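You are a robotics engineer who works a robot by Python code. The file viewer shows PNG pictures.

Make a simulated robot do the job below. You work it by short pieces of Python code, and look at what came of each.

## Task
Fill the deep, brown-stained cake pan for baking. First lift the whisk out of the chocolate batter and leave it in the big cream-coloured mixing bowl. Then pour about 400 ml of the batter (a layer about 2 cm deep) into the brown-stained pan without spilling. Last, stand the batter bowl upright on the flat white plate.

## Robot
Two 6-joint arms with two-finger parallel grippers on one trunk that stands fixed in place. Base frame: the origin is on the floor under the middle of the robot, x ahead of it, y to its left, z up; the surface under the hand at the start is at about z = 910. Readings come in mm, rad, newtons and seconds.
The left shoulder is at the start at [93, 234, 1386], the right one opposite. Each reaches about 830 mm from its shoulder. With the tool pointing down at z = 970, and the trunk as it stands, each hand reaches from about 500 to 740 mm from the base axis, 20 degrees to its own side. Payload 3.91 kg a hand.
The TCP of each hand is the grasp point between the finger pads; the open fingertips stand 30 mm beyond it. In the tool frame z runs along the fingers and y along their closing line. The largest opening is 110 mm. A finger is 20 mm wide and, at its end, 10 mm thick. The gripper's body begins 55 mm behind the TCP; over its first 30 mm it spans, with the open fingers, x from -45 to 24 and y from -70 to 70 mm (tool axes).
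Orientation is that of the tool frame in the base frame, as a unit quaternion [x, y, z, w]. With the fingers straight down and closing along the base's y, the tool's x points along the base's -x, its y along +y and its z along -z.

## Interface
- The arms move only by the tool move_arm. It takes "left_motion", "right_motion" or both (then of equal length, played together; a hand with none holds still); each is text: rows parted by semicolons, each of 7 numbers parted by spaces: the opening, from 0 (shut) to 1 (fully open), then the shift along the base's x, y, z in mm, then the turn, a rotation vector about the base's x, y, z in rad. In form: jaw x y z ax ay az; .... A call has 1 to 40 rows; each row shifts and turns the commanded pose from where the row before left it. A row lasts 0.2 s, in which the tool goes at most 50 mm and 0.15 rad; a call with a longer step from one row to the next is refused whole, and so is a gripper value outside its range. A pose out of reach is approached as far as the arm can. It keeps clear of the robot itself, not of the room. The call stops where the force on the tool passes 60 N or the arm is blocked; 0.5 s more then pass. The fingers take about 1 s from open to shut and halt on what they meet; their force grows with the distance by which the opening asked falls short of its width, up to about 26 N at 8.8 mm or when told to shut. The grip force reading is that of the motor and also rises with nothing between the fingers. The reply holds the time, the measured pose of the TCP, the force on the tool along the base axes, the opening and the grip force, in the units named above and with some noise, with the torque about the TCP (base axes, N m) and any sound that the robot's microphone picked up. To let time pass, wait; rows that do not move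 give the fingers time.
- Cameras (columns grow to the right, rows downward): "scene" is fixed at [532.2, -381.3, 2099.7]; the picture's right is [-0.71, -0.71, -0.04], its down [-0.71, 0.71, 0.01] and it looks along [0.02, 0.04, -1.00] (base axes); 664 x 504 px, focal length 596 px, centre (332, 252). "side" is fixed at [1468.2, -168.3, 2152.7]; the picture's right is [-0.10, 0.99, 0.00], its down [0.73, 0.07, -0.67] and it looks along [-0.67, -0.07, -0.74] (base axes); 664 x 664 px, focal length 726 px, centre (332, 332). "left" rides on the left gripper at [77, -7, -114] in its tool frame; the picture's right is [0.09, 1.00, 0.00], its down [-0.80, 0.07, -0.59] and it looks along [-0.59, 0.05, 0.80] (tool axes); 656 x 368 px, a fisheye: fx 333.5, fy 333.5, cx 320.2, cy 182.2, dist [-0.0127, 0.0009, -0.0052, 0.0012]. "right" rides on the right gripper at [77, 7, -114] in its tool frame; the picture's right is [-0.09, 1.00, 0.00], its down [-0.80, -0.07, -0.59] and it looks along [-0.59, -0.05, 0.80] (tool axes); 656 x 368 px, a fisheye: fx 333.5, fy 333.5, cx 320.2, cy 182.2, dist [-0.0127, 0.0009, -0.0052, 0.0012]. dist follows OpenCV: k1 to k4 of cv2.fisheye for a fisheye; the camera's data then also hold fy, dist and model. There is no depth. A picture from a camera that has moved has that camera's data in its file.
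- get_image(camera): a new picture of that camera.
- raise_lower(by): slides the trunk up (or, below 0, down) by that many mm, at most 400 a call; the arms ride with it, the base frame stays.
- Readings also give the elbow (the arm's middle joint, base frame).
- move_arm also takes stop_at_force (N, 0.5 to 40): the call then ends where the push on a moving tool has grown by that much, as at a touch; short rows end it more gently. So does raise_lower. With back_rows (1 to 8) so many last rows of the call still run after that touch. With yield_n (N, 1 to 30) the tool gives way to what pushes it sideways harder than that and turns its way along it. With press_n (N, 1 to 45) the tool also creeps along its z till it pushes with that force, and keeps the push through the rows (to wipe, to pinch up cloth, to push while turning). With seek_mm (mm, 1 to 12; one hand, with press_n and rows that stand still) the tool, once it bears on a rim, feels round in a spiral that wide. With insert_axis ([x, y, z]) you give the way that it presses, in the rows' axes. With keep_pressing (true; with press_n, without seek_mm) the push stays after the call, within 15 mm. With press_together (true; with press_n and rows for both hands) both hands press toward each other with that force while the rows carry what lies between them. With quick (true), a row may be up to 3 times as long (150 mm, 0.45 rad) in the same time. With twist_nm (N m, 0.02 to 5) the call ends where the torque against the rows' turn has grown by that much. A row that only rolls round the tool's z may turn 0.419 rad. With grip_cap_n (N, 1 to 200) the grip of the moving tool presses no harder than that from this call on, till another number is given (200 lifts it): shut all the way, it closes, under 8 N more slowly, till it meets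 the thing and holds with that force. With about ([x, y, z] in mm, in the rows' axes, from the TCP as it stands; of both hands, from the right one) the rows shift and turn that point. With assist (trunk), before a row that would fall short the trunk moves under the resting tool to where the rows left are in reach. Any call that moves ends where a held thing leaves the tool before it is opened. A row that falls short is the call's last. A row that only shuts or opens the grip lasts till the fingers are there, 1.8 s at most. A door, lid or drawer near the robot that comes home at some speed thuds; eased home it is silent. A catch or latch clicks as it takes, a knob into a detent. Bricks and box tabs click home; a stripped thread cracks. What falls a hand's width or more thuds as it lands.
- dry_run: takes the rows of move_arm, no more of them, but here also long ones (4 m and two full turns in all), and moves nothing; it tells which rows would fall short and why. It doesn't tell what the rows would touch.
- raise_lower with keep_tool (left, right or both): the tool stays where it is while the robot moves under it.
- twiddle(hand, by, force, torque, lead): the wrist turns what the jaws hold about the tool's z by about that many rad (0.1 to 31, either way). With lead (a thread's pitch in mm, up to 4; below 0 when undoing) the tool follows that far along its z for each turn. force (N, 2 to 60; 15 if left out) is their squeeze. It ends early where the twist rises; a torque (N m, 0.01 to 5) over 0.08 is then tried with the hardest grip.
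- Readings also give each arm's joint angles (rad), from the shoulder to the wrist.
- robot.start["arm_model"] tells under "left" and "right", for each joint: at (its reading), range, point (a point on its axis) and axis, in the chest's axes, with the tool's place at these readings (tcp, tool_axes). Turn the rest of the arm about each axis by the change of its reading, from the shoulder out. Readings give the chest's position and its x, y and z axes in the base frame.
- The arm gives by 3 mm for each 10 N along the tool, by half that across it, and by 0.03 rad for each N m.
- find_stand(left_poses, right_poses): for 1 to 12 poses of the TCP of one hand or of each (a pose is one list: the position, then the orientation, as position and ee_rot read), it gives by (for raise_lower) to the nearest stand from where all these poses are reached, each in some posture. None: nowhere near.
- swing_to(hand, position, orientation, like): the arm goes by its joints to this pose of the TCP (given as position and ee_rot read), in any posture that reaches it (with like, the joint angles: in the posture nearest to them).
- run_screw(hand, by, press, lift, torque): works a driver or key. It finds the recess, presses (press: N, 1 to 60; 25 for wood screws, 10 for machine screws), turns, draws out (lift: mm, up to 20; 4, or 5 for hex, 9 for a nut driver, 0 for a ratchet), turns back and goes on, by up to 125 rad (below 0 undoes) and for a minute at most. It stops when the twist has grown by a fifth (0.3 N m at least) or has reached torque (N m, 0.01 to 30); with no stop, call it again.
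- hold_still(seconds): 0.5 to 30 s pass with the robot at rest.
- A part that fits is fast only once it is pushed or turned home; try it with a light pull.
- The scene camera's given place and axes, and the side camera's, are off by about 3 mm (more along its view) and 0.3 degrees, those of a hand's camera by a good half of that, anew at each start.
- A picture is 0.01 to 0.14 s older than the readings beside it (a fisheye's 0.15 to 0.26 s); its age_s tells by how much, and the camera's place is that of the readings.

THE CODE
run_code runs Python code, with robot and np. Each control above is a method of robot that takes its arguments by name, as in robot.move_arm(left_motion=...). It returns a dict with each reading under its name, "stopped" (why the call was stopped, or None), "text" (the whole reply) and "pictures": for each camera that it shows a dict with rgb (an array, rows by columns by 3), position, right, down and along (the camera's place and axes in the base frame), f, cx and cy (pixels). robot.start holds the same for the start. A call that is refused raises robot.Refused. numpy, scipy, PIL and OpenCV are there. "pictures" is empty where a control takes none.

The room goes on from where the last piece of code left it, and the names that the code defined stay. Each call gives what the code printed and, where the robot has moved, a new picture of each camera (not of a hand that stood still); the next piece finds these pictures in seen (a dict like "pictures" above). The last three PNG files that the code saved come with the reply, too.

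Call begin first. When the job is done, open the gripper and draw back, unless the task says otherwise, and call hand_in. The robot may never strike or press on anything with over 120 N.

Request:
begin()

```text
The code runs in /workdir/runs/start0.
clock: 0.0
left_position: [642.2, 232.9, 1081.0]
left_ee_rot: [0.0, 1.0, 0.0, -0.001]
left_contact_force: [0.3, 0.0, -0.2]
left_wrist_torque: [0.0, -0.01, 0.04]
left_opening: 110.1
left_gripper_force: 0.2
left_joint angles: [0.84, 0.194, 0.0, 1.182, 0.234, -1.998, 0.141]
left_elbow: [366.1, 272.1, 1169.2]
right_position: [384.0, -415.1, 1338.4]
right_ee_rot: [0.0, 1.0, 0.0, 0.0]
right_contact_force: [-0.7, 0.2, 0.2]
right_wrist_torque: [0.03, 0.01, -0.04]
right_opening: 109.8
right_gripper_force: 0.0
right_joint angles: [-0.075, 2.354, 0.0, 2.011, 2.279, -1.192, 0.311]
right_elbow: [112.0, -482.2, 1626.5]
trunk travel left (down, up): [-875.0, 65.0]
chest position: [6.1, -0.7, 1379.6]
chest axes: [[1.0, 0.0, -0.004], [0.0, 1.0, 0.0011], [0.004, -0.0011, 1.0]]
at 0 s; pictures: scene, right, left, side
```

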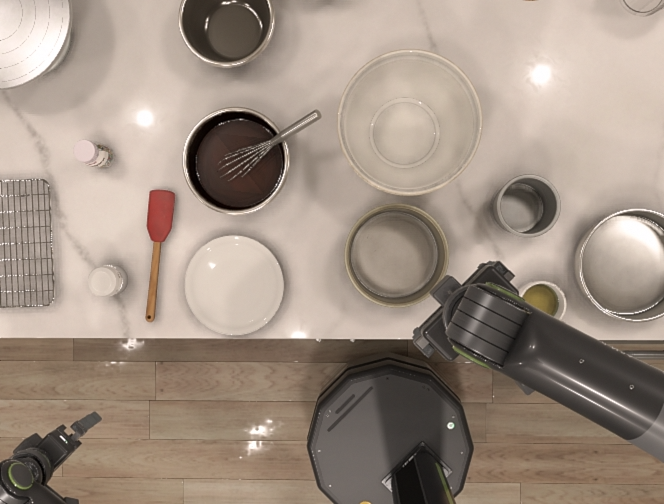

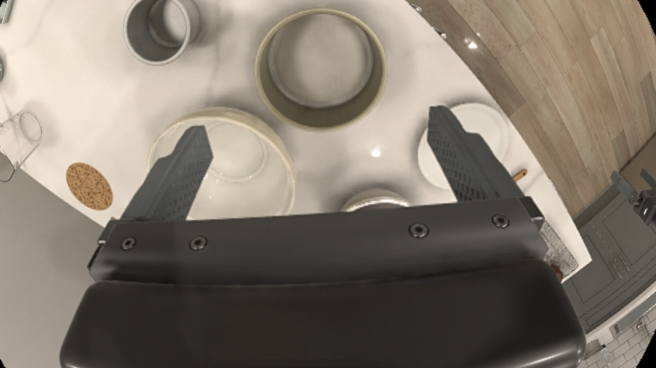

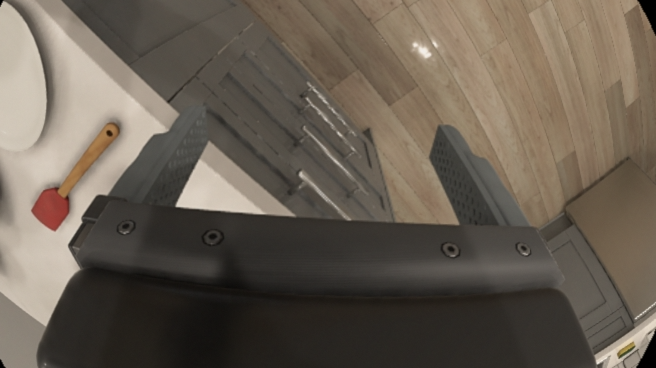

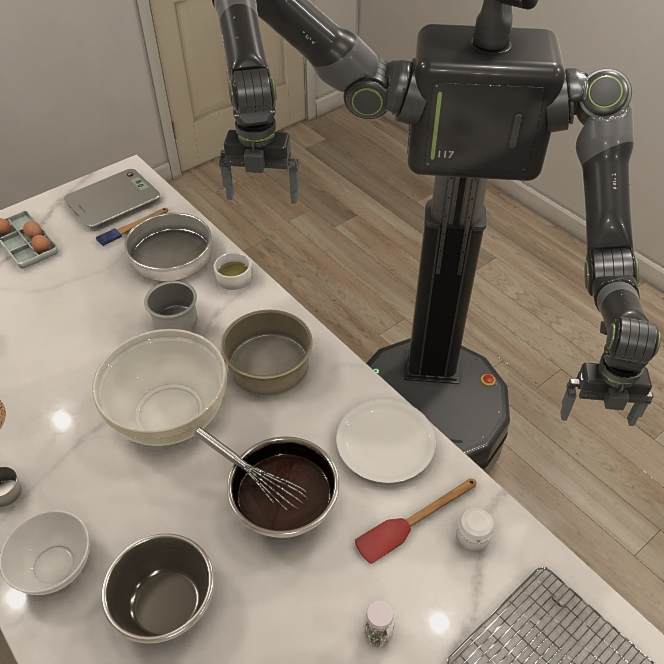

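```python
import numpy as np, cv2, json
from PIL import Image
from scipy.spatial.transform import Rotation as Rot
np.set_printoptions(precision=3, suppress=True, linewidth=150)
S=robot.start
print(S.keys())
for k,v in S['pictures'].items():
    print(k,{a:b for a,b in v.items() if a!='rgb'})
print(S['arm_model'])
def crop(p,box,scale,name,grid=None):
    im=p['rgb'] if isinstance(p,dict) else p
    x0,y0,x1,y1=box
    c=cv2.resize(np.ascontiguousarray(im[y0:y1,x0:x1]),None,fx=scale,fy=scale,interpolation=cv2.INTER_CUBIC)
    if grid:
        for x in range((x0//grid+1)*grid,x1,grid):
            X=int((x-x0+0.5)*scale); cv2.line(c,(X,0),(X,8),(0,255,0),1); cv2.putText(c,str(x),(X-12,20),0,0.4,(0,160,255),1)
        for y in range((y0//grid+1)*grid,y1,grid):
            Y=int((y-y0+0.5)*scale); cv2.line(c,(0,Y),(8,Y),(0,255,0),1); cv2.putText(c,str(y),(10,Y+4),0,0.4,(0,160,255),1)
    Image.fromarray(c).save(name)
P0=S['pictures']
crop(P0['scene'],(160,30,500,350),3,'a.png',20)
crop(P0['side'],(80,290,460,560),3,'b.png',20)
```

```text
dict_keys(['stopped', 'text', 'clock', 'left_position', 'left_ee_rot', 'left_contact_force', 'left_wrist_torque', 'left_opening', 'left_gripper_force', 'left_joint angles', 'left_elbow', 'right_position', 'right_ee_rot', 'right_contact_force', 'right_wrist_torque', 'right_opening', 'right_gripper_force', 'right_joint angles', 'right_elbow', 'trunk travel left (down, up)', 'chest position', 'chest axes', 'pictures', 'arm_model'])
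scene {'position': array([ 532.2, -381.3, 2099.7]), 'right': array([-0.707, -0.707, -0.038]), 'down': array([-0.707,  0.707,  0.012]), 'along': array([ 0.018,  0.036, -0.999]), 'f': 596.2, 'cx': 332.0, 'cy': 252.0, 'age_s': 0.099}
right {'position': array([ 305.6, -409.7, 1454.7]), 'right': array([0.088, 0.996, 0.003]), 'down': array([ 0.8  , -0.073,  0.595]), 'along': array([ 0.593, -0.05 , -0.803]), 'f': 333.5, 'cx': 320.2, 'cy': 182.2, 'fy': 333.5, 'dist': array([-0.013,  0.001, -0.005,  0.001]), 'model': 'fisheye', 'age_s': 0.208}
left {'position': array([ 563.9,  227.7, 1194.6]), 'right': array([-0.086,  0.996,  0.002]), 'down': array([0.802, 0.068, 0.594]), 'along': array([ 0.591,  0.053, -0.805]), 'f': 333.5, 'cx': 320.2, 'cy': 182.2, 'fy': 333.5, 'dist': array([-0.013,  0.001, -0.005,  0.001]), 'model': 'fisheye', 'age_s': 0.231}
side {'position': array([1468.2, -168.3, 2152.7]), 'right': array([-0.1  ,  0.995,  0.   ]), 'down': array([ 0.735,  0.074, -0.674]), 'along': array([-0.671, -0.067, -0.738]), 'f': 726.3, 'cx': 332.0, 'cy': 332.0, 'age_s': 0.05}
{'left': {'at': [0.8402, 0.19426, 0.0, 1.18072, 0.23387, -1.99788, 0.14085], 'range': [[-1.15192, 2.96706], [-0.40143, 2.56563], [0.0, 0.0], [0.03491, 2.51327], [-2.86234, 2.86234], [-2.00713, 2.00713], [-3.00197, 3.00197]], 'point': [[74.5, 166.5, 0.3], [87.4, 235.1, 5.9], [165.8, 246.7, -63.1], [361.9, 270.0, -209.4], [454.0, 261.6, -188.0], [631.1, 236.4, -105.1], [631.5, 236.3, -160.1]], 'axis': [[0.001, -0.9692, -0.2463], [0.6644, -0.1835, 0.7245], [0.0, 0.0, 0.0], [-0.0406, -0.9768, -0.2101], [-0.8982, 0.1278, -0.4205], [-0.1409, -0.99, 0.0001], [-0.0068, 0.0011, 1.0]], 'slides': [False, False, False, False, False, False, False], 'tcp': [632.4, 236.2, -295.1], 'tool_axes': [[-1.0, 0.0004, -0.0068], [0.0004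, 1.0, -0.0011], [0.0068, -0.0011, -1.0]]}, 'right': {'at': [-0.0754, 2.35427, 0.0, 2.01097, 2.27888, -1.19241, 0.31137], 'range': [[-1.15192, 2.96706], [-0.40143, 2.56563], [0.0, 0.0], [0.03491, 2.51327], [-2.86234, 2.86234], [-2.00713, 2.00713], [-3.00197, 3.00197]], 'point': [[74.5, -163.5, 0.7], [73.2, -233.4, 0.8], [76.9, -307.8, 74.8], [105.6, -481.7, 246.2], [197.1, -468.2, 224.7], [372.0, -412.0, 153.2], [372.4, -412.1, 98.2]], 'axis': [[-0.001, -0.9686, 0.2485], [-0.9974, 0.0187, 0.069], [0.0, 0.0, 0.0], [0.062, 0.7059, 0.7056], [0.8872, 0.2848, -0.3629], [0.3069, -0.9517, 0.0034], [0.0077, -0.0011, -1.0]], 'slides': [False, False, False, False, False, False, False], 'tcp': [373.5, -412.2, -36.8], 'tool_axes': [[-1.0, -0.0006, -0.0077], [-0.0006, 1.0, -0.0011], [0.0077, -0.0011, -1.0]]}}
at 0 s; pictures: a.png, b.png
```

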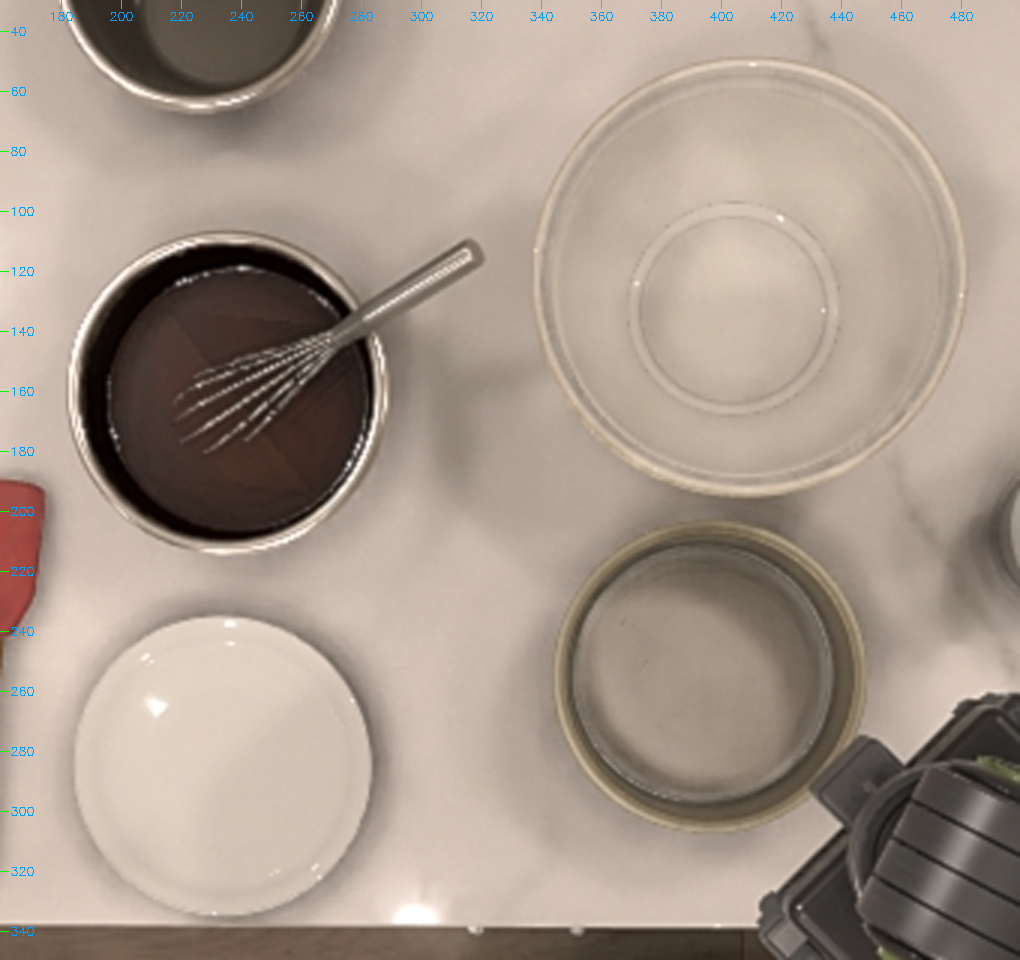

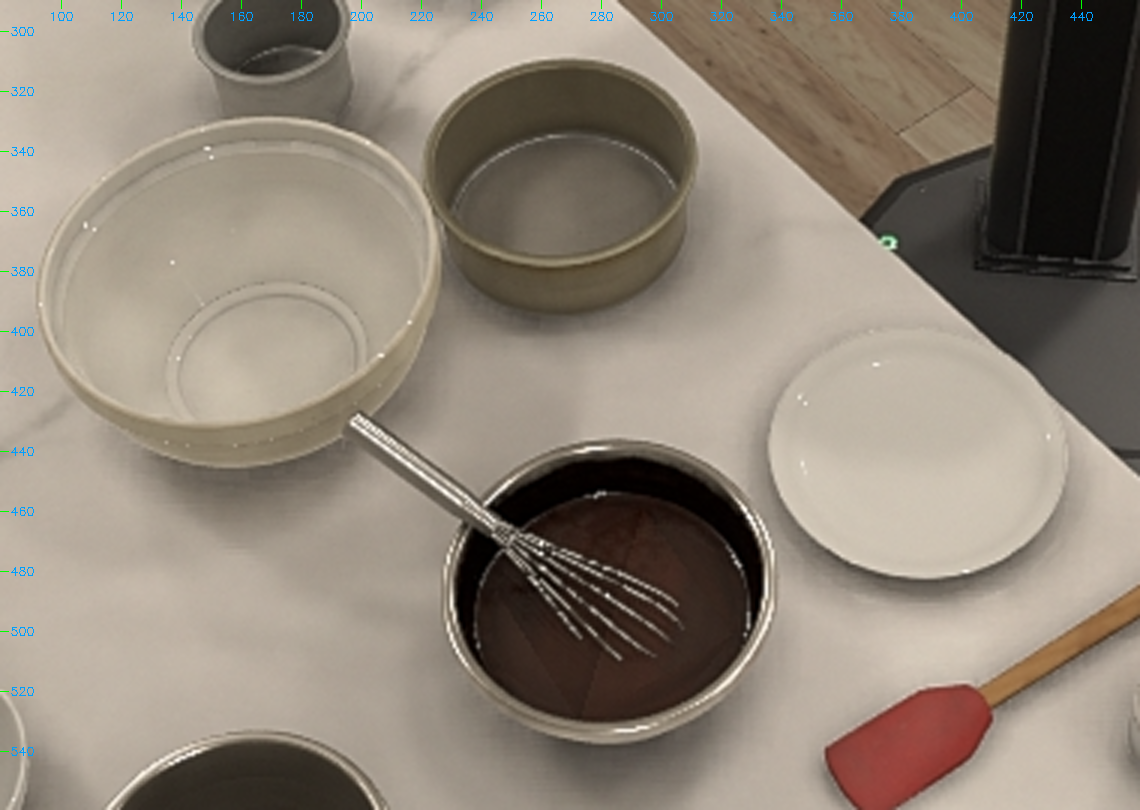

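```python
from scipy.optimize import least_squares
def ray(p,u,v):
    x=(u-p['cx'])/p['f']; y=(v-p['cy'])/p.get('fy',p['f'])
    if p.get('model')=='fisheye':
        td=np.hypot(x,y); k=p['dist']; t=td
        for _ in range(20):
            t=td/(1+k[0]*t**2+k[1]*t**4+k[2]*t**6+k[3]*t**8)
        s=np.sin(t)/max(td,1e-9)
        d=p['right']*x*s+p['down']*y*s+p['along']*np.cos(t)
    else:
        d=p['right']*x+p['down']*y+p['along']
    return d/np.linalg.norm(d)
def proj(p,X):
    X=np.atleast_2d(X)-p['position']
    x=X@p['right'];y=X@p['down'];z=X@p['along']
    if p.get('model')=='fisheye':
        r=np.hypot(x,y); t=np.arctan2(r,z); k=p['dist']
        td=t*(1+k[0]*t**2+k[1]*t**4+k[2]*t**6+k[3]*t**8)
        return np.c_[p['cx']+p['f']*td*x/r,p['cy']+p['fy']*td*y/r]
    return np.c_[p['cx']+p['f']*x/z,p['cy']+p['f']*y/z]
def onz(p,u,v,z):
    d=ray(p,u,v); return p['position']+d*(z-p['position'][2])/d[2]
def tri(obs):
    A=np.zeros((3,3));b=np.zeros(3)
    for p,u,v in obs:
        d=ray(p,u,v);M=np.eye(3)-np.outer(d,d);A+=M;b+=M@p['position']
    X=np.linalg.solve(A,b)
    return X,[np.round(proj(p,X)[0]-[u,v],1) for p,u,v in obs]
def fitc(obs,x0,z=None):
    def res(q):
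        zz=q[2] if z is None else z
        return [np.hypot(*(onz(p,u,v,zz)[:2]-q[:2]))-q[3] for p,u,v in obs]
    r=least_squares(res,x0); return r.x,np.round(r.fun,1)
A=lambda X,Y:(P0['scene'],160+X/3,30+Y/3)
B=lambda X,Y:(P0['side'],80+X/3,290+Y/3)
print('batter rim',fitc([A(68,392),A(389,392),A(228,231),A(228,554),B(443,590),B(777,590),B(612,439),B(608,744)],[700,-100,1000,95]))
print('batter lvl',fitc([A(106,400),A(370,400),A(238,266),A(238,534),B(473,620),B(751,620),B(608,492)],[700,-100,1000,95]))
print('cream rim',fitc([A(533,275),A(968,275),A(750,58),A(750,497),B(37,298),B(442,250),B(270,117),B(210,442)],[700,-100,1000,95]))
print('cream bottom',fitc([A(628,308),A(840,308),A(734,201),A(734,415),B(166,370),B(368,345),B(280,281)],[700,-100,1000,95]))
print('pan rim',fitc([A(555,675),A(866,675),A(710,520),A(710,832),B(423,165),B(699,160),B(565,58),B(555,270)],[700,-100,1000,95]))
print('pan bottom',fitc([A(572,672),A(833,672),A(702,543),A(702,803),B(570,133),B(455,215),B(677,200)],[700,-100,1000,95]))
print('plate',fitc([A(74,765),A(373,765),A(224,615),A(224,915),B(768,450),B(1068,455),B(915,327),B(922,579)],[700,-100,1000,95]))
print('whisk end',tri([A(477,250),B(354,417)]))
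print('whisk neck',tri([A(333,339),B(506,534)]))
print('edge',[onz(*A(X,Y),910) for X,Y in [(20,925),(750,927)]],[onz(*B(X,Y),910) for X,Y in [(618,0),(1140,485)]])
```

```text
batter rim (array([ 798.087, -329.449,  994.537,  101.494]), array([-4. ,  2.1,  3.4, -6.1, -6.2,  4.6,  3.7,  2.5]))
batter lvl (array([ 798.206, -329.522,  962.086,   85.525]), array([-3.3,  2.3,  4.4, -4.4, -5.3,  5. ,  1.1]))
cream rim (array([-51556.411, 244034.15 ,   2125.51 , 249898.549]), array([ 1.7, -1.7, -2.6,  2.6,  3.2, -3.2, -0.3,  0.3]))
cream bottom (array([ 616.326, -596.37 ,  941.18 ,   68.384]), array([-3.3,  2.8,  5. , -4.2, -5.4,  5.7, -0.6]))
pan rim (array([ 462.246, -414.963,  993.833,   97.585]), array([-5.6,  1.9,  4.5, -7.2, -6.4,  6.8,  3.6,  2.4]))
pan bottom (array([ 463.391, -415.245,  930.085,   84.155]), array([-2.9,  4.6,  6.3, -5. ,  0.9, -8.8,  4.8]))
plate (array([ 642.025, -150.316,  936.425,   99.361]), array([-4.5,  3.6,  5.4, -7.1, -6.9,  7.6,  2. , -0.1]))
whisk end (array([ 737.018, -492.754, 1059.221]), [array([-1.9,  3. ]), array([-3.4, -0.1])])
whisk neck (array([ 773.464, -398.22 , 1000.062]), [array([-1.8,  2.9]), array([-3.5,  0.1])])
edge [array([667.252,  21.619, 910.   ]), array([ 321.934, -326.017,  910.   ])] [array([ 211.738, -407.608,  910.   ]), array([637.919,   7.41 , 910.   ])]
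at 0 s; pictures: none, as the robot has not moved
```

```python
ST={'r':S}
def upd(r):
    ST['r']=r; return r
def pose(h='right'):
    r=ST['r']; return np.array(r[h+'_position'],float),Rot.from_quat(r[h+'_ee_rot'])
def show(r=None,h='right'):
    r=r or ST['r']
    R=Rot.from_quat(r[h+'_ee_rot']).as_matrix()
    print('t',r['clock'],'stop',r['stopped'],'p',r[h+'_position'],'z',R[:,2],'y',R[:,1],'F',r[h+'_contact_force'],'T',r[h+'_wrist_torque'],'open',r[h+'_opening'],'g',r[h+'_gripper_force'],'q',r[h+'_joint angles'],'elb',r[h+'_elbow'],'chest',r['chest position'])
AM=S['arm_model']
def fk(q,h='right',chest=None,full=False):
    m=AM[h]; T=np.eye(4); pts=[]
    for i in range(7):
        p=np.array(m['point'][i]); a=np.array(m['axis'][i])
        pts.append(T[:3,:3]@p+T[:3,3])
        if i==2: continue
        R=Rot.from_rotvec(a/np.linalg.norm(a)*(q[i]-m['at'][i])).as_matrix()
        M=np.eye(4);M[:3,:3]=R;M[:3,3]=p-R@p;T=T@M
    C=np.array(S['chest axes']).T; c=np.array(chest if chest is not None else ST['r']['chest position'])
    pos=C@(T[:3,:3]@np.array(m['tcp'])+T[:3,3])+c
    R=C@T[:3,:3]@np.array(m['tool_axes']).T
    if full: return pos,Rot.from_matrix(R),[C@p+c for p in pts]
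    return pos,Rot.from_matrix(R)
IDX=[0,1,3,4,5,6]
def ik(p,R,q0,h='right',chest=None):
    rg=np.array(AM[h]['range'])[IDX]
    def res(x):
        q=np.zeros(7);q[IDX]=x;pp,RR=fk(q,h,chest)
        return np.r_[pp-p,200*(RR*R.inv()).as_rotvec()]
    r=least_squares(res,np.clip(np.array(q0)[IDX],rg[:,0]+1e-4,rg[:,1]-1e-4),bounds=(rg[:,0],rg[:,1]),max_nfev=60)
    q=np.zeros(7);q[IDX]=r.x
    return q,np.linalg.norm(r.fun)
def frame(z,y):
    z=np.array(z,float);z/=np.linalg.norm(z);y=np.array(y,float);y-=z*(y@z);y/=np.linalg.norm(y)
    return Rot.from_matrix(np.c_[np.cross(y,z),y,z])
def rows_between(p0,R0,p1,R1,jaw,step=30,astep=0.1,n=None):
    dv=(R1*R0.inv()).as_rotvec();dp=np.array(p1)-p0
    n=n or max(1,int(np.ceil(max(np.linalg.norm(dp)/step,np.linalg.norm(dv)/astep))))
    return [np.r_[jaw,dp/n,dv/n]]*n
def txt(rows): return '; '.join(' '.join('%.5f'%v for v in r) for r in rows)
def go(p,R,jaw,h='right',step=30,astep=0.1,dry=False,**kw):
    p0,R0=pose(h); rows=rows_between(p0,R0,p,R,jaw,step,astep)
    if dry: return robot.dry_run(**{h+'_motion':txt(rows)})
    for i in range(0,len(rows),40):
        r=upd(robot.move_arm(**{h+'_motion':txt(rows[i:i+40])},**kw))
        if r['stopped']: break
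    return r
print(fk(S['right_joint angles'],full=True))
for e in [0.035,0.3,0.5,0.8,1.0]:
    q=np.array(S['right_joint angles']);q[3]=e
    pts=fk(q,full=True)[2];print(e,np.linalg.norm(pts[5]-pts[1]))
R1=frame([np.sin(.3),0,-np.cos(.3)],[0,1,0])
print(ik(np.array([640,-380,1230]),R1,S['right_joint angles']))
print(go([640,-380,1230],R1,1,dry=True)['text'])
crop(P0['right'],(0,0,656,230),2,'a.png',40)
```

```text
(array([ 379.549, -412.775, 1340.917]), Rotation.from_matrix(array([[-1.   , -0.001,  0.004],
                            [-0.001,  1.   ,  0.001],
                            [-0.004,  0.001, -1.   ]])), [array([  80.603, -164.201, 1379.822]), array([  79.31 , -234.101, 1379.85 ]), array([  83.283, -308.602, 1453.735]), array([ 112.615, -482.734, 1624.793]), array([ 204.036, -469.195, 1602.98 ]), array([ 378.671, -412.88 , 1530.922]), array([ 378.891, -412.892, 1475.921])])
0.035 640.5986552761674
0.3 638.8499592268704
0.5 630.1713708203242
0.8 605.5040827477334
1.0 581.5399270013618
(array([-0.625,  2.566,  0.   ,  1.833,  2.862, -0.187, -0.339]), np.float64(132.16512311374822))
right hand would fall short: row 2, 3, 4, 5, 6, 7, 8, 9, 10 (row 2: joint 2 at its end (1 is at the shoulder); short by 6.0 mm and 0.0 rad; another posture of the arm reaches the last pose; with assist the robot looks for a place from which the rows are in reach)
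at 0 s; pictures: scene, side, a.png
```

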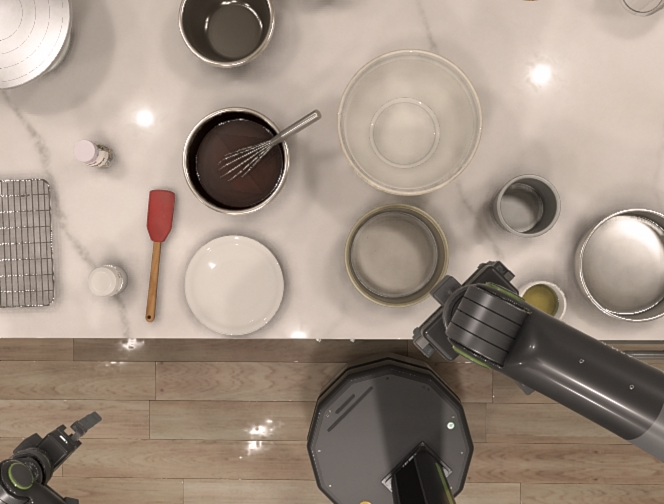

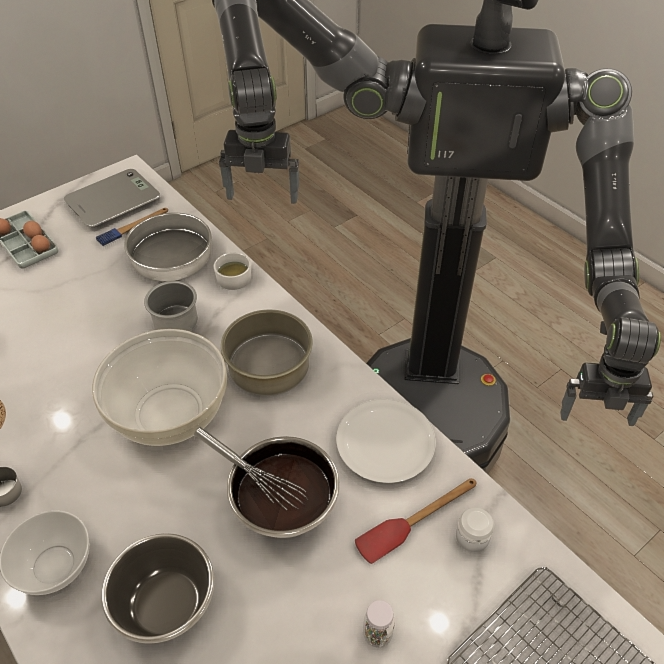

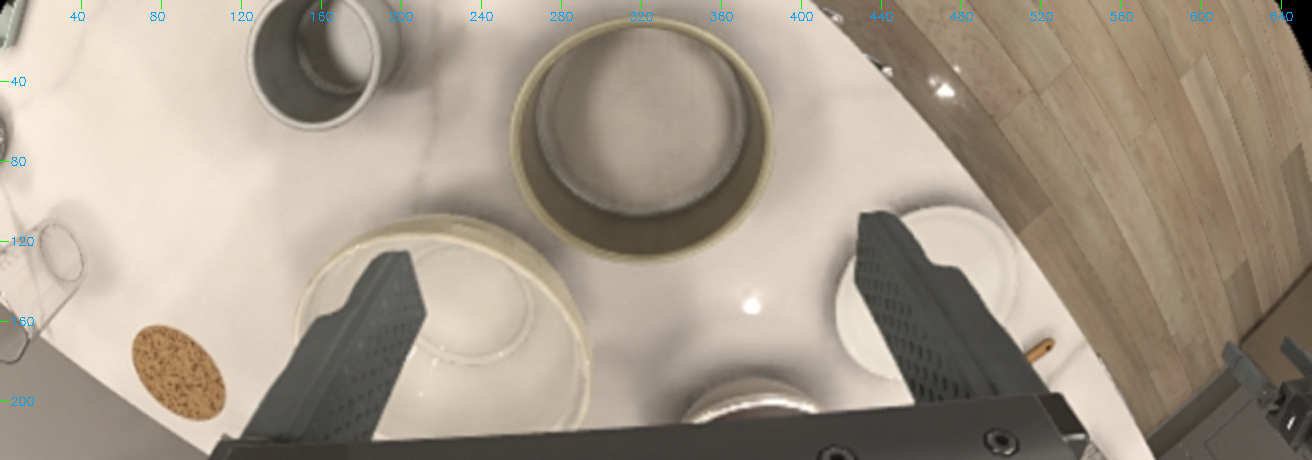

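```python
rng=np.random.default_rng(0)
def iks(p,R,h='right',chest=None,n=25):
    rg=np.array(AM[h]['range']);out=[]
    for _ in range(n):
        q,e=ik(np.array(p,float),R,rng.uniform(rg[:,0],rg[:,1]),h,chest)
        if e<1 and not any(np.abs(q-o).max()<0.05 for o in out): out.append(q)
    return out
def pr(name,p,R,h='right',cz=1380):
    ch=[6.1,-0.7,cz]
    print(name,cz)
    for q in iks(p,R,h,ch): print('   ',q,'elbow',fk(q,h,ch,True)[2][3].round(),'wrist',fk(q,h,ch,True)[2][5].round())
import time;t=time.time()
for cz in [1380,1250]:
    pr('look',[640,-380,1200],R1,cz=cz)
    u=np.array([.978,-.134,0])
    pr('near rim',[700,-316,975],frame(u*np.sin(.25)+[0,0,-np.cos(.25)],u),cz=cz)
    hd=np.array([-36,-95,59.]);hd/=np.linalg.norm(hd);rad=np.array([.935,-.354,0])
    pr('whisk',[750,-460,1040],frame(rad*np.sin(.5)+[0,0,-np.cos(.5)],np.cross(rad*np.sin(.5)+[0,0,-np.cos(.5)],hd)),cz=cz)
print(time.time()-t)
```

```text
look 1380
    [ 0.823  0.601  0.     1.424  0.584 -1.948  0.116] elbow [ 348. -401. 1213.] wrist [ 584. -380. 1382.]
near rim 1380
    [ 0.825  0.282  0.     0.761  0.243 -1.346  1.691] elbow [ 364. -299. 1173.] wrist [ 654. -310. 1159.]
whisk 1380
    [ 0.957  0.489  0.     0.516  0.304 -1.047 -1.68 ] elbow [ 384. -357. 1234.] wrist [ 665. -428. 1207.]
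    [ 0.957  0.489  0.     0.518 -2.837  1.047  1.462] elbow [ 384. -357. 1234.] wrist [ 665. -428. 1207.]
look 1250
near rim 1250
    [ 0.893  0.35   0.     1.058  0.292 -1.71   1.744] elbow [ 378. -316. 1069.] wrist [ 654. -310. 1159.]
    [ 0.893  0.35   0.     1.059 -2.85   1.711 -1.398] elbow [ 378. -316. 1068.] wrist [ 654. -310. 1159.]
whisk 1250
    [ 1.016  0.569  0.     0.811 -2.814  1.404  1.503] elbow [ 388. -377. 1132.] wrist [ 665. -428. 1207.]
    [ 1.017  0.569  0.     0.81   0.327 -1.403 -1.639] elbow [ 389. -377. 1132.] wrist [ 665. -428. 1207.]
13.868768453598022
at 0 s; pictures: none, as the robot has not moved
```

```python
R1=frame([np.sin(.4),0,-np.cos(.4)],[0,1,0])
q,e=ik(np.array([690,-380,1190]),R1,[0.823,0.601,0,1.424,0.584,-1.948,0.116]);print(q,e)
r=upd(robot.swing_to(hand='right',position=[690,-380,1190],orientation=list(R1.as_quat()),like=list(q)))
show()
V1=robot.get_image(camera='right')['pictures']['right']
crop(V1,(0,0,656,230),2,'a.png',40)
```

```text
[ 0.879  0.555  0.     1.254  0.508 -1.752  0.044] 2.167090717510575e-12
t 4.5 stop None p [691.1, -380.3, 1189.5] z [ 0.39  -0.    -0.921] y [0.002 1.    0.   ] F [0.1, 0.6, -0.3] T [0.01, 0.01, 0.0] open 109.8 g 0.2 q [0.869, 0.56, 0.0, 1.295, 0.517, -1.77, 0.061] elb [358.8, -388.6, 1213.9] chest [7.7, -0.5, 1377.9]
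at 4 s; pictures: scene, right, side, a.png
```

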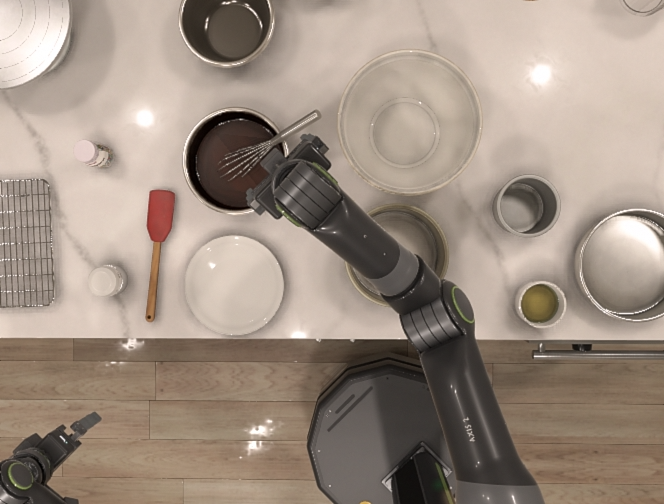

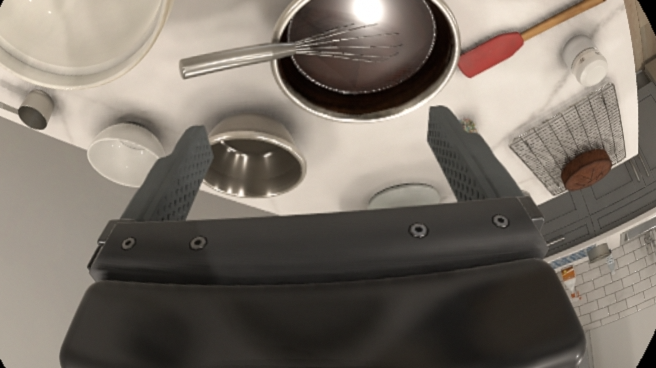

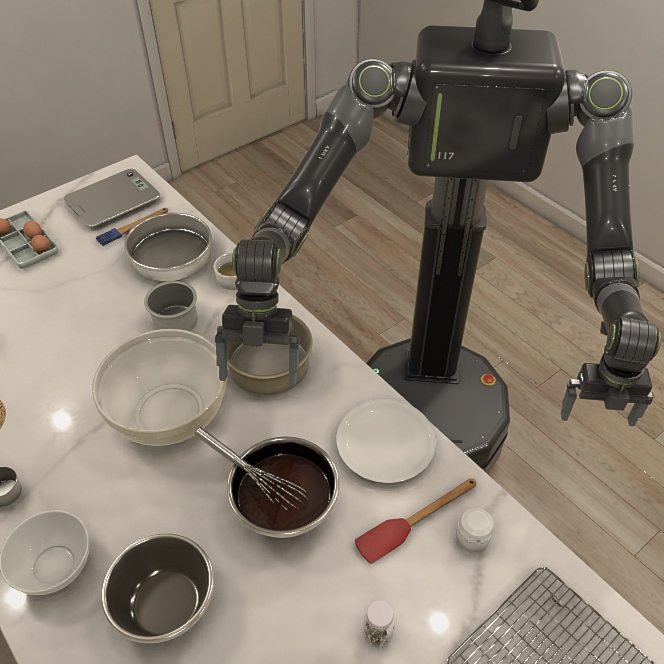

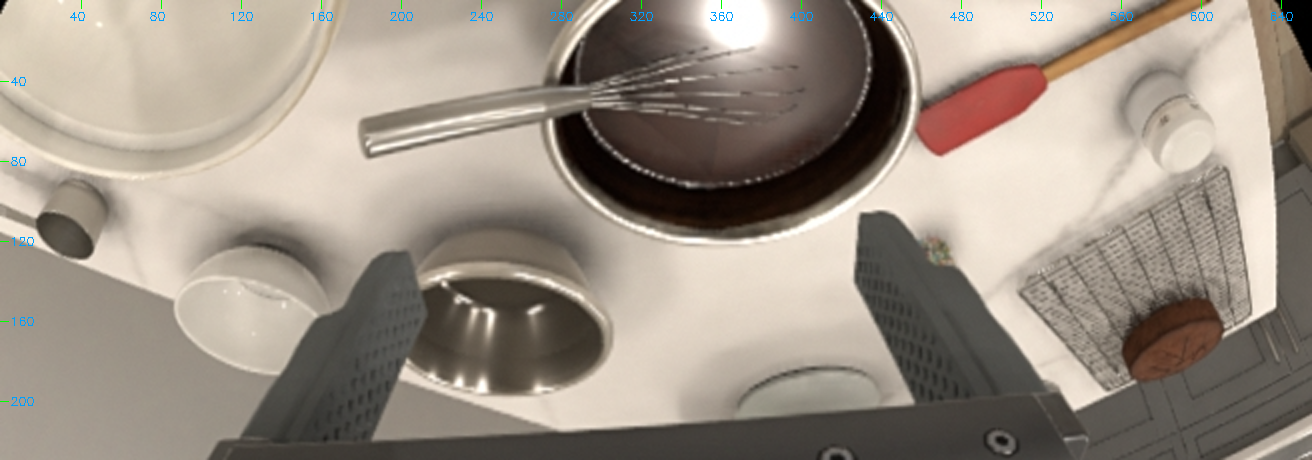

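```python
def tiltframe(yaw,t):
    u=np.array([np.cos(yaw),np.sin(yaw),0]);return frame(u*np.sin(t)+[0,0,-np.cos(t)],[-u[1],u[0],0])
VV={}
for name,p,R in [('v2',[620,-350,1110],tiltframe(0,.42)),('v3',[660,-170,1110],tiltframe(-0.8,.35))]:
    print(go(p,R,1,dry=True)['text'])
    go(p,R,1);show();robot.hold_still(seconds=0.5)
    VV[name]=robot.get_image(camera='right')['pictures']['right']
    crop(VV[name],(100,0,560,230),3,name+'.png',20)
```

```text
every row is in reach
t 5.7 stop None p [618.8, -351.2, 1111.1] z [ 0.405 -0.002 -0.914] y [ 0.002  1.    -0.002] F [-0.2, -0.3, 0.2] T [-0.01, 0.02, 0.0] open 109.8 g 0.0 q [0.572, 0.506, 0.0, 1.628, 0.489, -1.756, 0.164] elb [289.5, -387.2, 1135.9] chest [5.7, -0.5, 1377.0]
every row is in reach
t 9.2 stop None p [660.4, -169.8, 1107.8] z [ 0.243 -0.249 -0.937] y [ 0.714  0.7   -0.001] F [0.0, -0.3, 0.3] T [0.04, 0.01, -0.01] open 109.8 g 0.1 q [0.845, -0.045, 0.0, 1.3, -0.267, -1.904, 0.908] elb [357.3, -187.6, 1155.0] chest [7.3, 1.4, 1377.2]
at 10 s; pictures: scene, right, side, v2.png, v3.png
```

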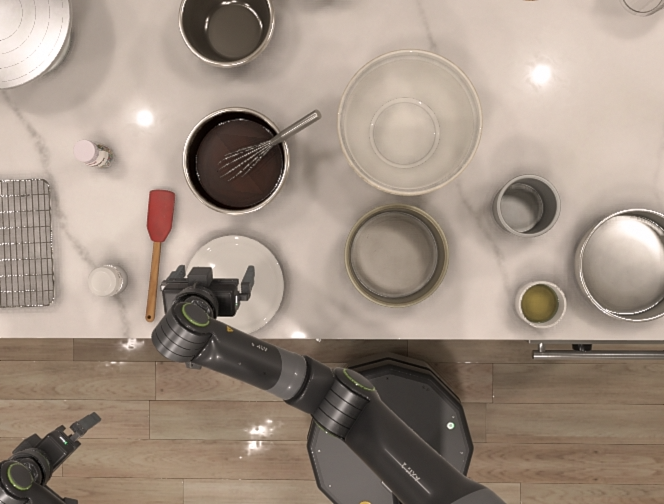

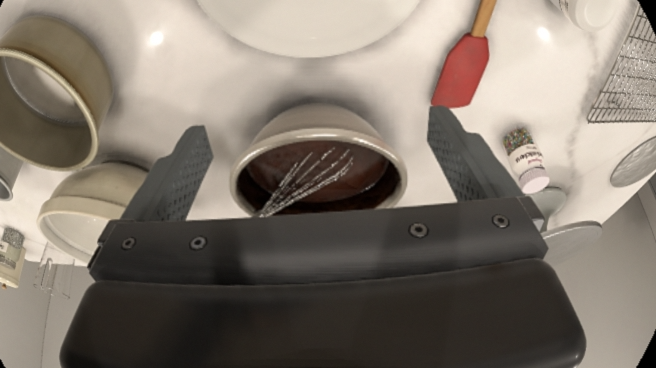

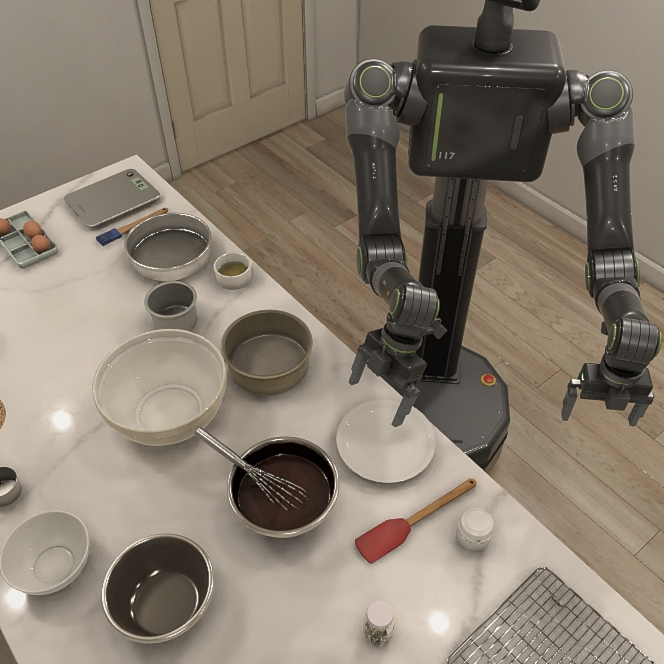

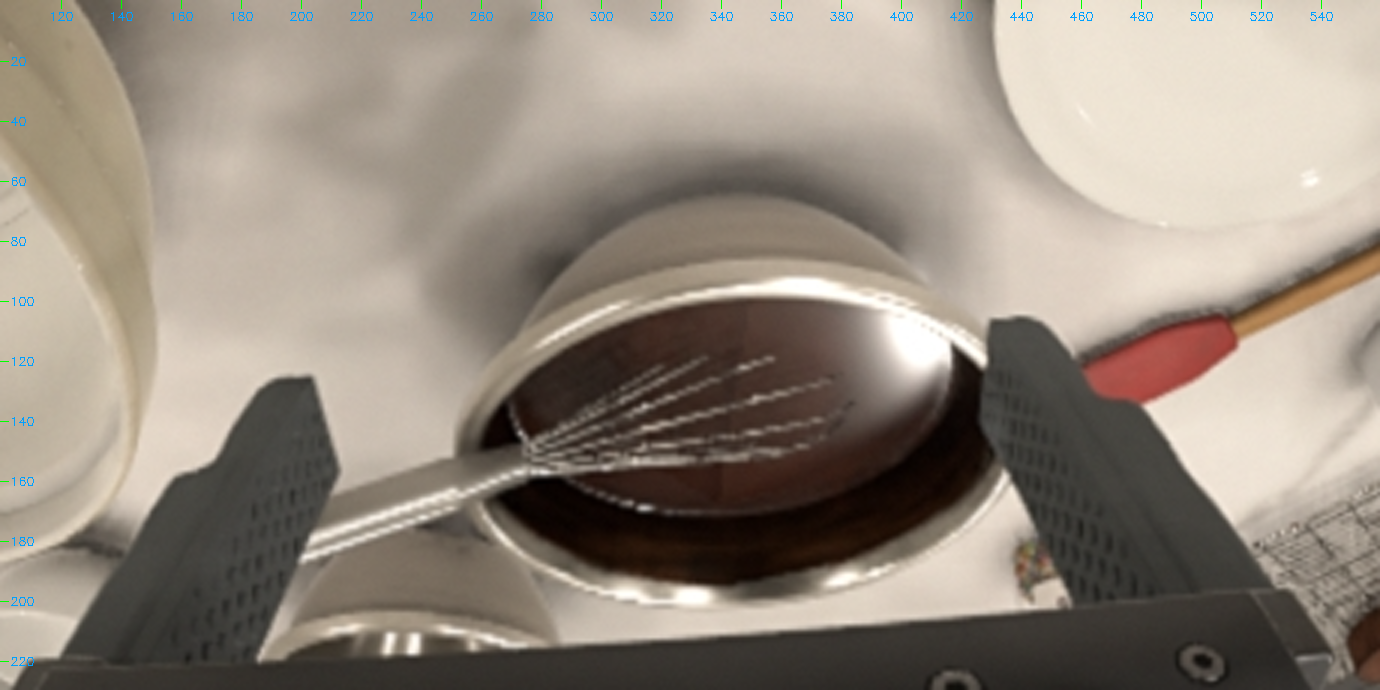

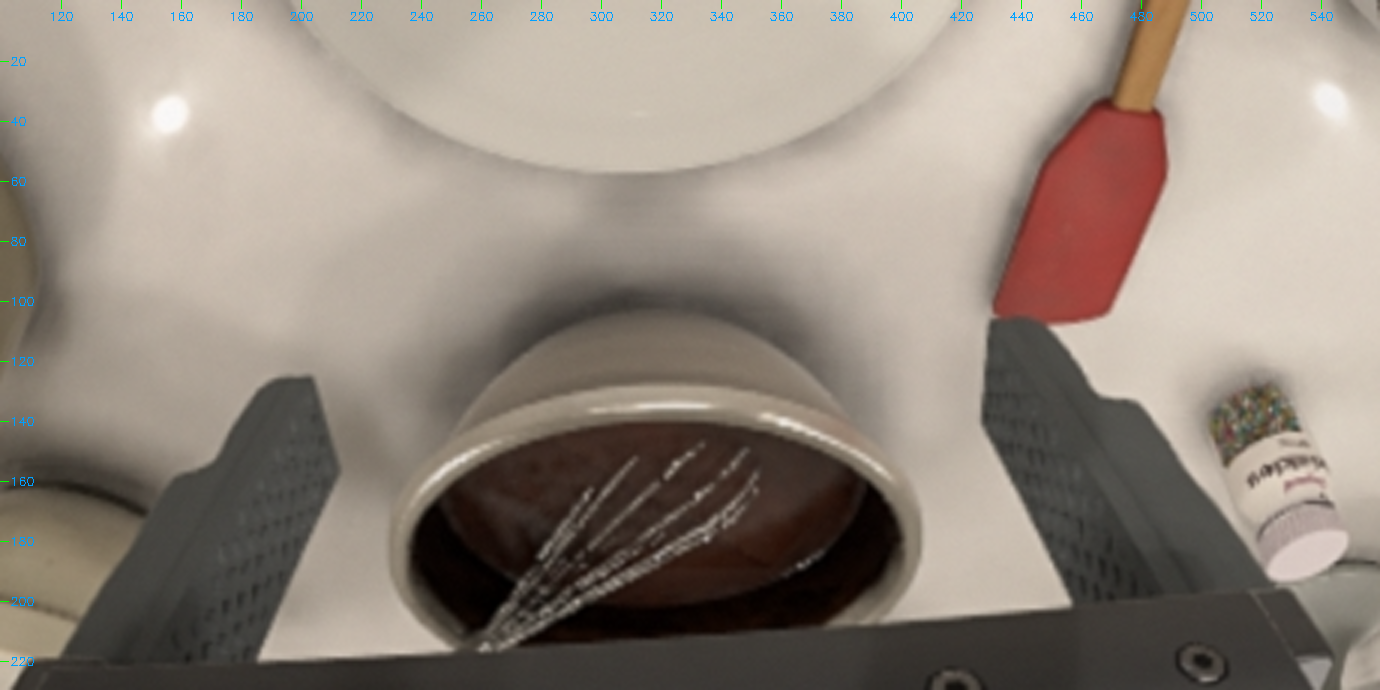

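```python
C1=lambda X,Y:(V1,X/2,Y/2)
C2=lambda X,Y:(VV['v2'],100+X/3,Y/3)
C3=lambda X,Y:(VV['v3'],100+X/3,Y/3)
C0=lambda X,Y:(P0['right'],X/2,Y/2)
print('rim outer',fitc([C1(543,110),C1(921,90),C1(720,246),C1(600,205),C1(860,200),C2(455,440),C2(760,258),C2(700,606),C2(560,575),C2(900,570),C2(560,317),C2(930,308),C3(389,545),C3(923,540),C3(655,383),C3(500,417),C3(820,418)],[798,-329,995,100]))
print('rim inner',fitc([C1(556,105),C1(909,88),C1(720,231),C2(482,440),C2(760,297),C2(700,585),C3(411,545),C3(902,540),C3(655,421)],[798,-329,995,100]))
print('level',fitc([C1(578,75),C1(871,50),C1(715,186),C1(620,155),C1(820,145),C2(512,410),C2(700,515),C2(640,508),C2(950,365),C2(860,480),C3(655,606),C3(810,560),C3(866,490)],[798,-329,995,100]))
print('whisk end',tri([C1(364,138),A(477,250),B(354,417)]))
print('whisk neck',tri([C1(592,98),C2(528,458)]),tri([C1(592,98),C2(528,458),A(333,339),B(506,534)]))
print('pan from v0',[fitc([C0(510,140),C0(775,135),C0(642,16),C0(642,264)],[460,-410,990,95],z=z) for z in (985,990,995)])
for nm,obs in [('scene',[A(68,392),A(389,392),A(228,231),A(228,554)]),('side',[B(443,590),B(777,590),B(612,439),B(608,744)])]:
    print(nm,[fitc(obs,[798,-329,995,100],z=z)[0] for z in (990,995,1000)])
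```

```text
rim outer (array([ 795.904, -330.075,  987.455,  102.412]), array([-0.6, -3.3,  1.1, -3.5, -1.2,  0.9,  2.1,  2.8, -0.3,  2.4,  0. , -5.3, -0.7, -1.5,  4.1,  2.6,  0.2]))
rim inner (array([ 795.652, -331.694,  986.26 ,   91.383]), array([ 2.3,  2.8, -0.8,  1.3, -3.6, -3.8,  1.3,  3.1, -2.4]))
level (array([ 797.445, -333.039,  951.745,   83.053]), array([-0.6,  1.9, -0.1, -1.6, -4.6,  0.5,  1.3,  1.6, -0.7, -0.2, -0.2, -0.1,  2.9]))
whisk end (array([ 734.238, -494.269, 1052.03 ]), [array([1.1, 3.5]), array([0.1, 4.4]), array([-3.3,  0.9])])
whisk neck (array([ 773.148, -404.648,  989.72 ]), [array([-0.2, -0. ]), array([0.1, 0. ])]) (array([ 771.264, -401.494,  993.217]), [array([2.7, 0.2]), array([2.7, 1.6]), array([0.8, 3.1]), array([-4.7,  1. ])])
pan from v0 [(array([ 456.441, -419.929,  996.824,   97.551]), array([-0.1, -0.1,  0.1,  0.1])), (array([ 454.836, -419.821,  993.406,   96.512]), array([-0.1, -0.1,  0.1,  0.1])), (array([ 453.23 , -419.712, 1025.979,   95.474]), array([-0.1, -0.1,  0.1,  0.1]))]
scene [array([ 800.345, -334.779,  995.04 ,  100.663]), array([ 799.137, -334.988,  996.256,  100.209]), array([ 797.928, -335.198,  995.001,   99.755])]
side [array([ 794.085, -324.79 ,  995.   ,  103.   ]), array([ 796.983, -324.117,  993.727,  102.557]), array([ 799.882, -323.444,  995.   ,  102.114])]
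at 10 s; pictures: none, as the robot has not moved
```

```python
def adj(p,e):
    M=np.c_[p['right'],p['down'],p['along']]
    M2=M@Rot.from_rotvec(e[3:]).as_matrix()
    q=dict(p);q['position']=p['position']+M@e[:3];q['right'],q['down'],q['along']=M2.T;return q
def camid(p): return 2 if p.get('model')=='fisheye' else (0 if p['f']<650 else 1)
TH=np.linspace(0,2*np.pi,1440,endpoint=False)
def tor_res(p,u,v,c,sign):
    # px distance from the projected centre circle minus tube radius
    X=np.c_[c[0]+c[3]*np.cos(TH),c[1]+c[3]*np.sin(TH),np.full(len(TH),c[2])]-p['position']
    d=ray(p,u,v);t=X@d;N=X-np.outer(t,d);D=np.linalg.norm(N,axis=1)/t;i=D.argmin()
    tg=np.array([-np.sin(TH[i]),np.cos(TH[i]),0]);n=np.cross(tg,d);n/=np.linalg.norm(n)
    if n@(X[i]-(np.array(c[:3])-p['position']))<0:n=-n
    return (-(X[i]@n)-sign*c[4])/t[i]*p['f']
OBS={'bat':[(o,1) for o in [C1(543,110),C1(921,90),C1(720,246),C1(600,205),C1(860,200),C2(455,440),C2(760,258),C2(700,606),C2(560,575),C2(900,570),C2(560,317),C2(930,308),C3(389,545),C3(923,540),C3(655,383),C3(500,417),C3(820,418),A(68,392),A(389,392),A(228,231),A(228,554),B(443,590),B(777,590),B(612,439),B(608,744)]]+[(o,-1) for o in [C1(556,105),C1(909,88),C1(720,231),C2(482,440),C2(760,297),C2(700,585),C3(411,545),C3(902,540),C3(655,421),A(80,392),A(376,392),A(228,244),A(228,541)]],
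'lvl':[(o,0) for o in [C1(578,75),C1(871,50),C1(715,186),C1(620,155),C1(820,145),C2(512,410),C2(700,515),C2(640,508),C2(950,365),C2(860,480),C3(655,606),C3(810,560),C3(866,490),A(106,400),A(370,400),A(238,266),A(238,534),B(473,620),B(751,620),B(608,492)]],
'pan':[(o,1) for o in [A(555,675),A(866,675),A(710,520),A(710,832),B(423,165),B(699,160),B(565,58),B(555,270),C0(510,140),C0(775,135),C0(642,16),C0(642,264)]],
'panb':[(o,0) for o in [A(572,672),A(833,672),A(702,543),A(702,803),B(570,133),C0(538,118),C0(747,115),C0(640,216)]],
'cream':[(o,1) for o in [A(533,275),A(968,275),A(750,58),A(750,497),B(37,298),B(442,250),B(270,117),B(210,442),C1(130,180),C1(336,5),C1(270,127),C2(157,340)]],
'creamb':[(o,0) for o in [A(628,308),A(840,308),A(734,201),A(734,415),B(166,370),B(368,345),B(280,281)]],
'plate':[(o,1) for o in [A(74,765),A(373,765),A(224,615),A(224,915),B(768,450),B(1068,455),B(915,327),B(922,579),C2(995,30),C2(1200,229),C2(1070,183),C3(630,173),C3(400,113),C3(850,110)]]}
PTS={'wend':[C1(364,138),A(477,250),B(354,417)],'wneck':[C1(592,98),C2(528,458),A(333,339),B(506,534)]}
G0={'bat':[797,-331,988,95,4],'lvl':[797,-331,955,84,0],'pan':[460,-418,988,95,2],'panb':[460,-418,915,86,0],'cream':[612,-600,1025,130,3],'creamb':[612,-600,925,68,0],'plate':[640,-152,928,97,2]}
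names=list(G0)
def unpack(x):
    E=x[:18].reshape(3,6);G={n:x[18+5*i:23+5*i] for i,n in enumerate(names)};k=18+5*len(names)
    return E,G,{n:x[k+3*i:k+3+3*i] for i,n in enumerate(PTS)}
def res(x):
    E,G,W=unpack(x);o=[]
    for n in names:
        for (p,u,v),s in OBS[n]: o.append(tor_res(adj(p,E[camid(p)]),u,v,G[n],s)/0.6)
        o.append((G[n][4]-G0[n][4])/(3 if n=='bat' else .5))
    for n in PTS:
        for p,u,v in PTS[n]: o+=list((proj(adj(p,E[camid(p)]),W[n])[0]-[u,v])/1.2)
    o+=list((E/np.array([[3,3,5,.005,.005,.005]]*2+[[1.7,1.7,2.5,.003,.003,.003]])).ravel())
    o.append((G['lvl'][0]-G['bat'][0])/.5);o.append((G['lvl'][1]-G['bat'][1])/.5)
    o.append((G['pan'][0]-G['panb'][0])/.5);o.append((G['pan'][1]-G['panb'][1])/.5)
    o.append((G['cream'][0]-G['creamb'][0])/.5);o.append((G['cream'][1]-G['creamb'][1])/.5)
    return np.array(o)
x0=np.r_[np.zeros(18),np.concatenate([G0[n] for n in names]),734,-494,1052,773,-404,990]
sol=least_squares(res,x0,x_scale=np.r_[[1,1,1,.002,.002,.002]*3,np.ones(len(x0)-18)],loss='soft_l1',max_nfev=25)
E,G,W=unpack(sol.x);print(E);print(G);print(W);print(np.round(sol.fun,1))
```

```text
[[-1.257  0.492 -2.44  -0.005  0.     0.001]
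 [-0.913 -0.167  8.048 -0.004 -0.005 -0.004]
 [ 1.154  0.163  2.546 -0.002  0.002  0.001]]
{'bat': array([ 798.032, -330.176,  987.181,   96.823,    4.191]), 'lvl': array([ 798.116, -330.496,  952.482,   84.259,   -0.   ]), 'pan': array([ 459.78 , -417.728,  981.173,   95.742,    2.077]), 'panb': array([ 459.813, -417.682,  913.371,   86.367,    0.   ]), 'cream': array([ 614.009, -601.221, 1023.991,  127.522,    3.222]), 'creamb': array([ 614.179, -601.097,  923.312,   69.373,   -0.   ]), 'plate': array([ 641.031, -150.231,  928.091,   97.216,    1.983])}
{'wend': array([ 736.558, -494.827, 1047.035]), 'wneck': array([ 773.894, -402.065,  991.262])}
[-1.7 -1.   0.8 -4.7  0.4  0.7  2.2 -0.1 -2.2  1.  -1.5 -6.6  0.  -0.2  3.4  2.2 -0.5 -0.1  0.3 -0.2 -0.1 -0.2 -0.5  1.3  2.4  1.2  1.9 -0.6 -0.2
 -2.7 -1.1  0.4  0.5 -2.2  0.8  0.5  0.2  0.1  0.1 -2.1 -1.4  0.1 -1.6 -5.7 -0.3  0.7  1.  -4.7 -1.   0.7 -0.1  1.3  1.7  0.7  1.4  2.   1.4  0.7
  1.8 -0.  -1.3 -0.5 -0.7  0.1  0.   0.3  0.7  1.4  0.4 -0.3 -0.1  0.4  0.2 -0.2 -0.1 -0.2 -0.2 -0.2  0.1  0.4  0.1  0.  -1.2 -1.  -0.1  0.1  0.2
  0.3  2.1  2.6  6.2 -7.1 -1.4  6.6  0.4  0.3 -0.7  0.6  0.1 -0.3 -0.1  0.1 -0.   0.   0.6  0.5 -0.3  0.7  0.1 -0.1  0.2 -0.9 -0.2 -0.1 -0.2  0.2
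  0.2 -0.  -0.1  0.1 -0.1  0.8 -0.3  0.3  0.4 -0.6  0.5  0.3  0.4 -0.6 -1.6 -0.1 -0.4  0.2 -0.5 -0.9  0.1  0.2 -0.3 -0.1  1.6 -0.9 -1.  -0.8  0.7
  0.1  1.  -0.8  0.7  0.2  0.2 -0.6 -0.1 -0.1 -0.3 -0.2]
at 10 s; pictures: none, as the robot has not moved
```

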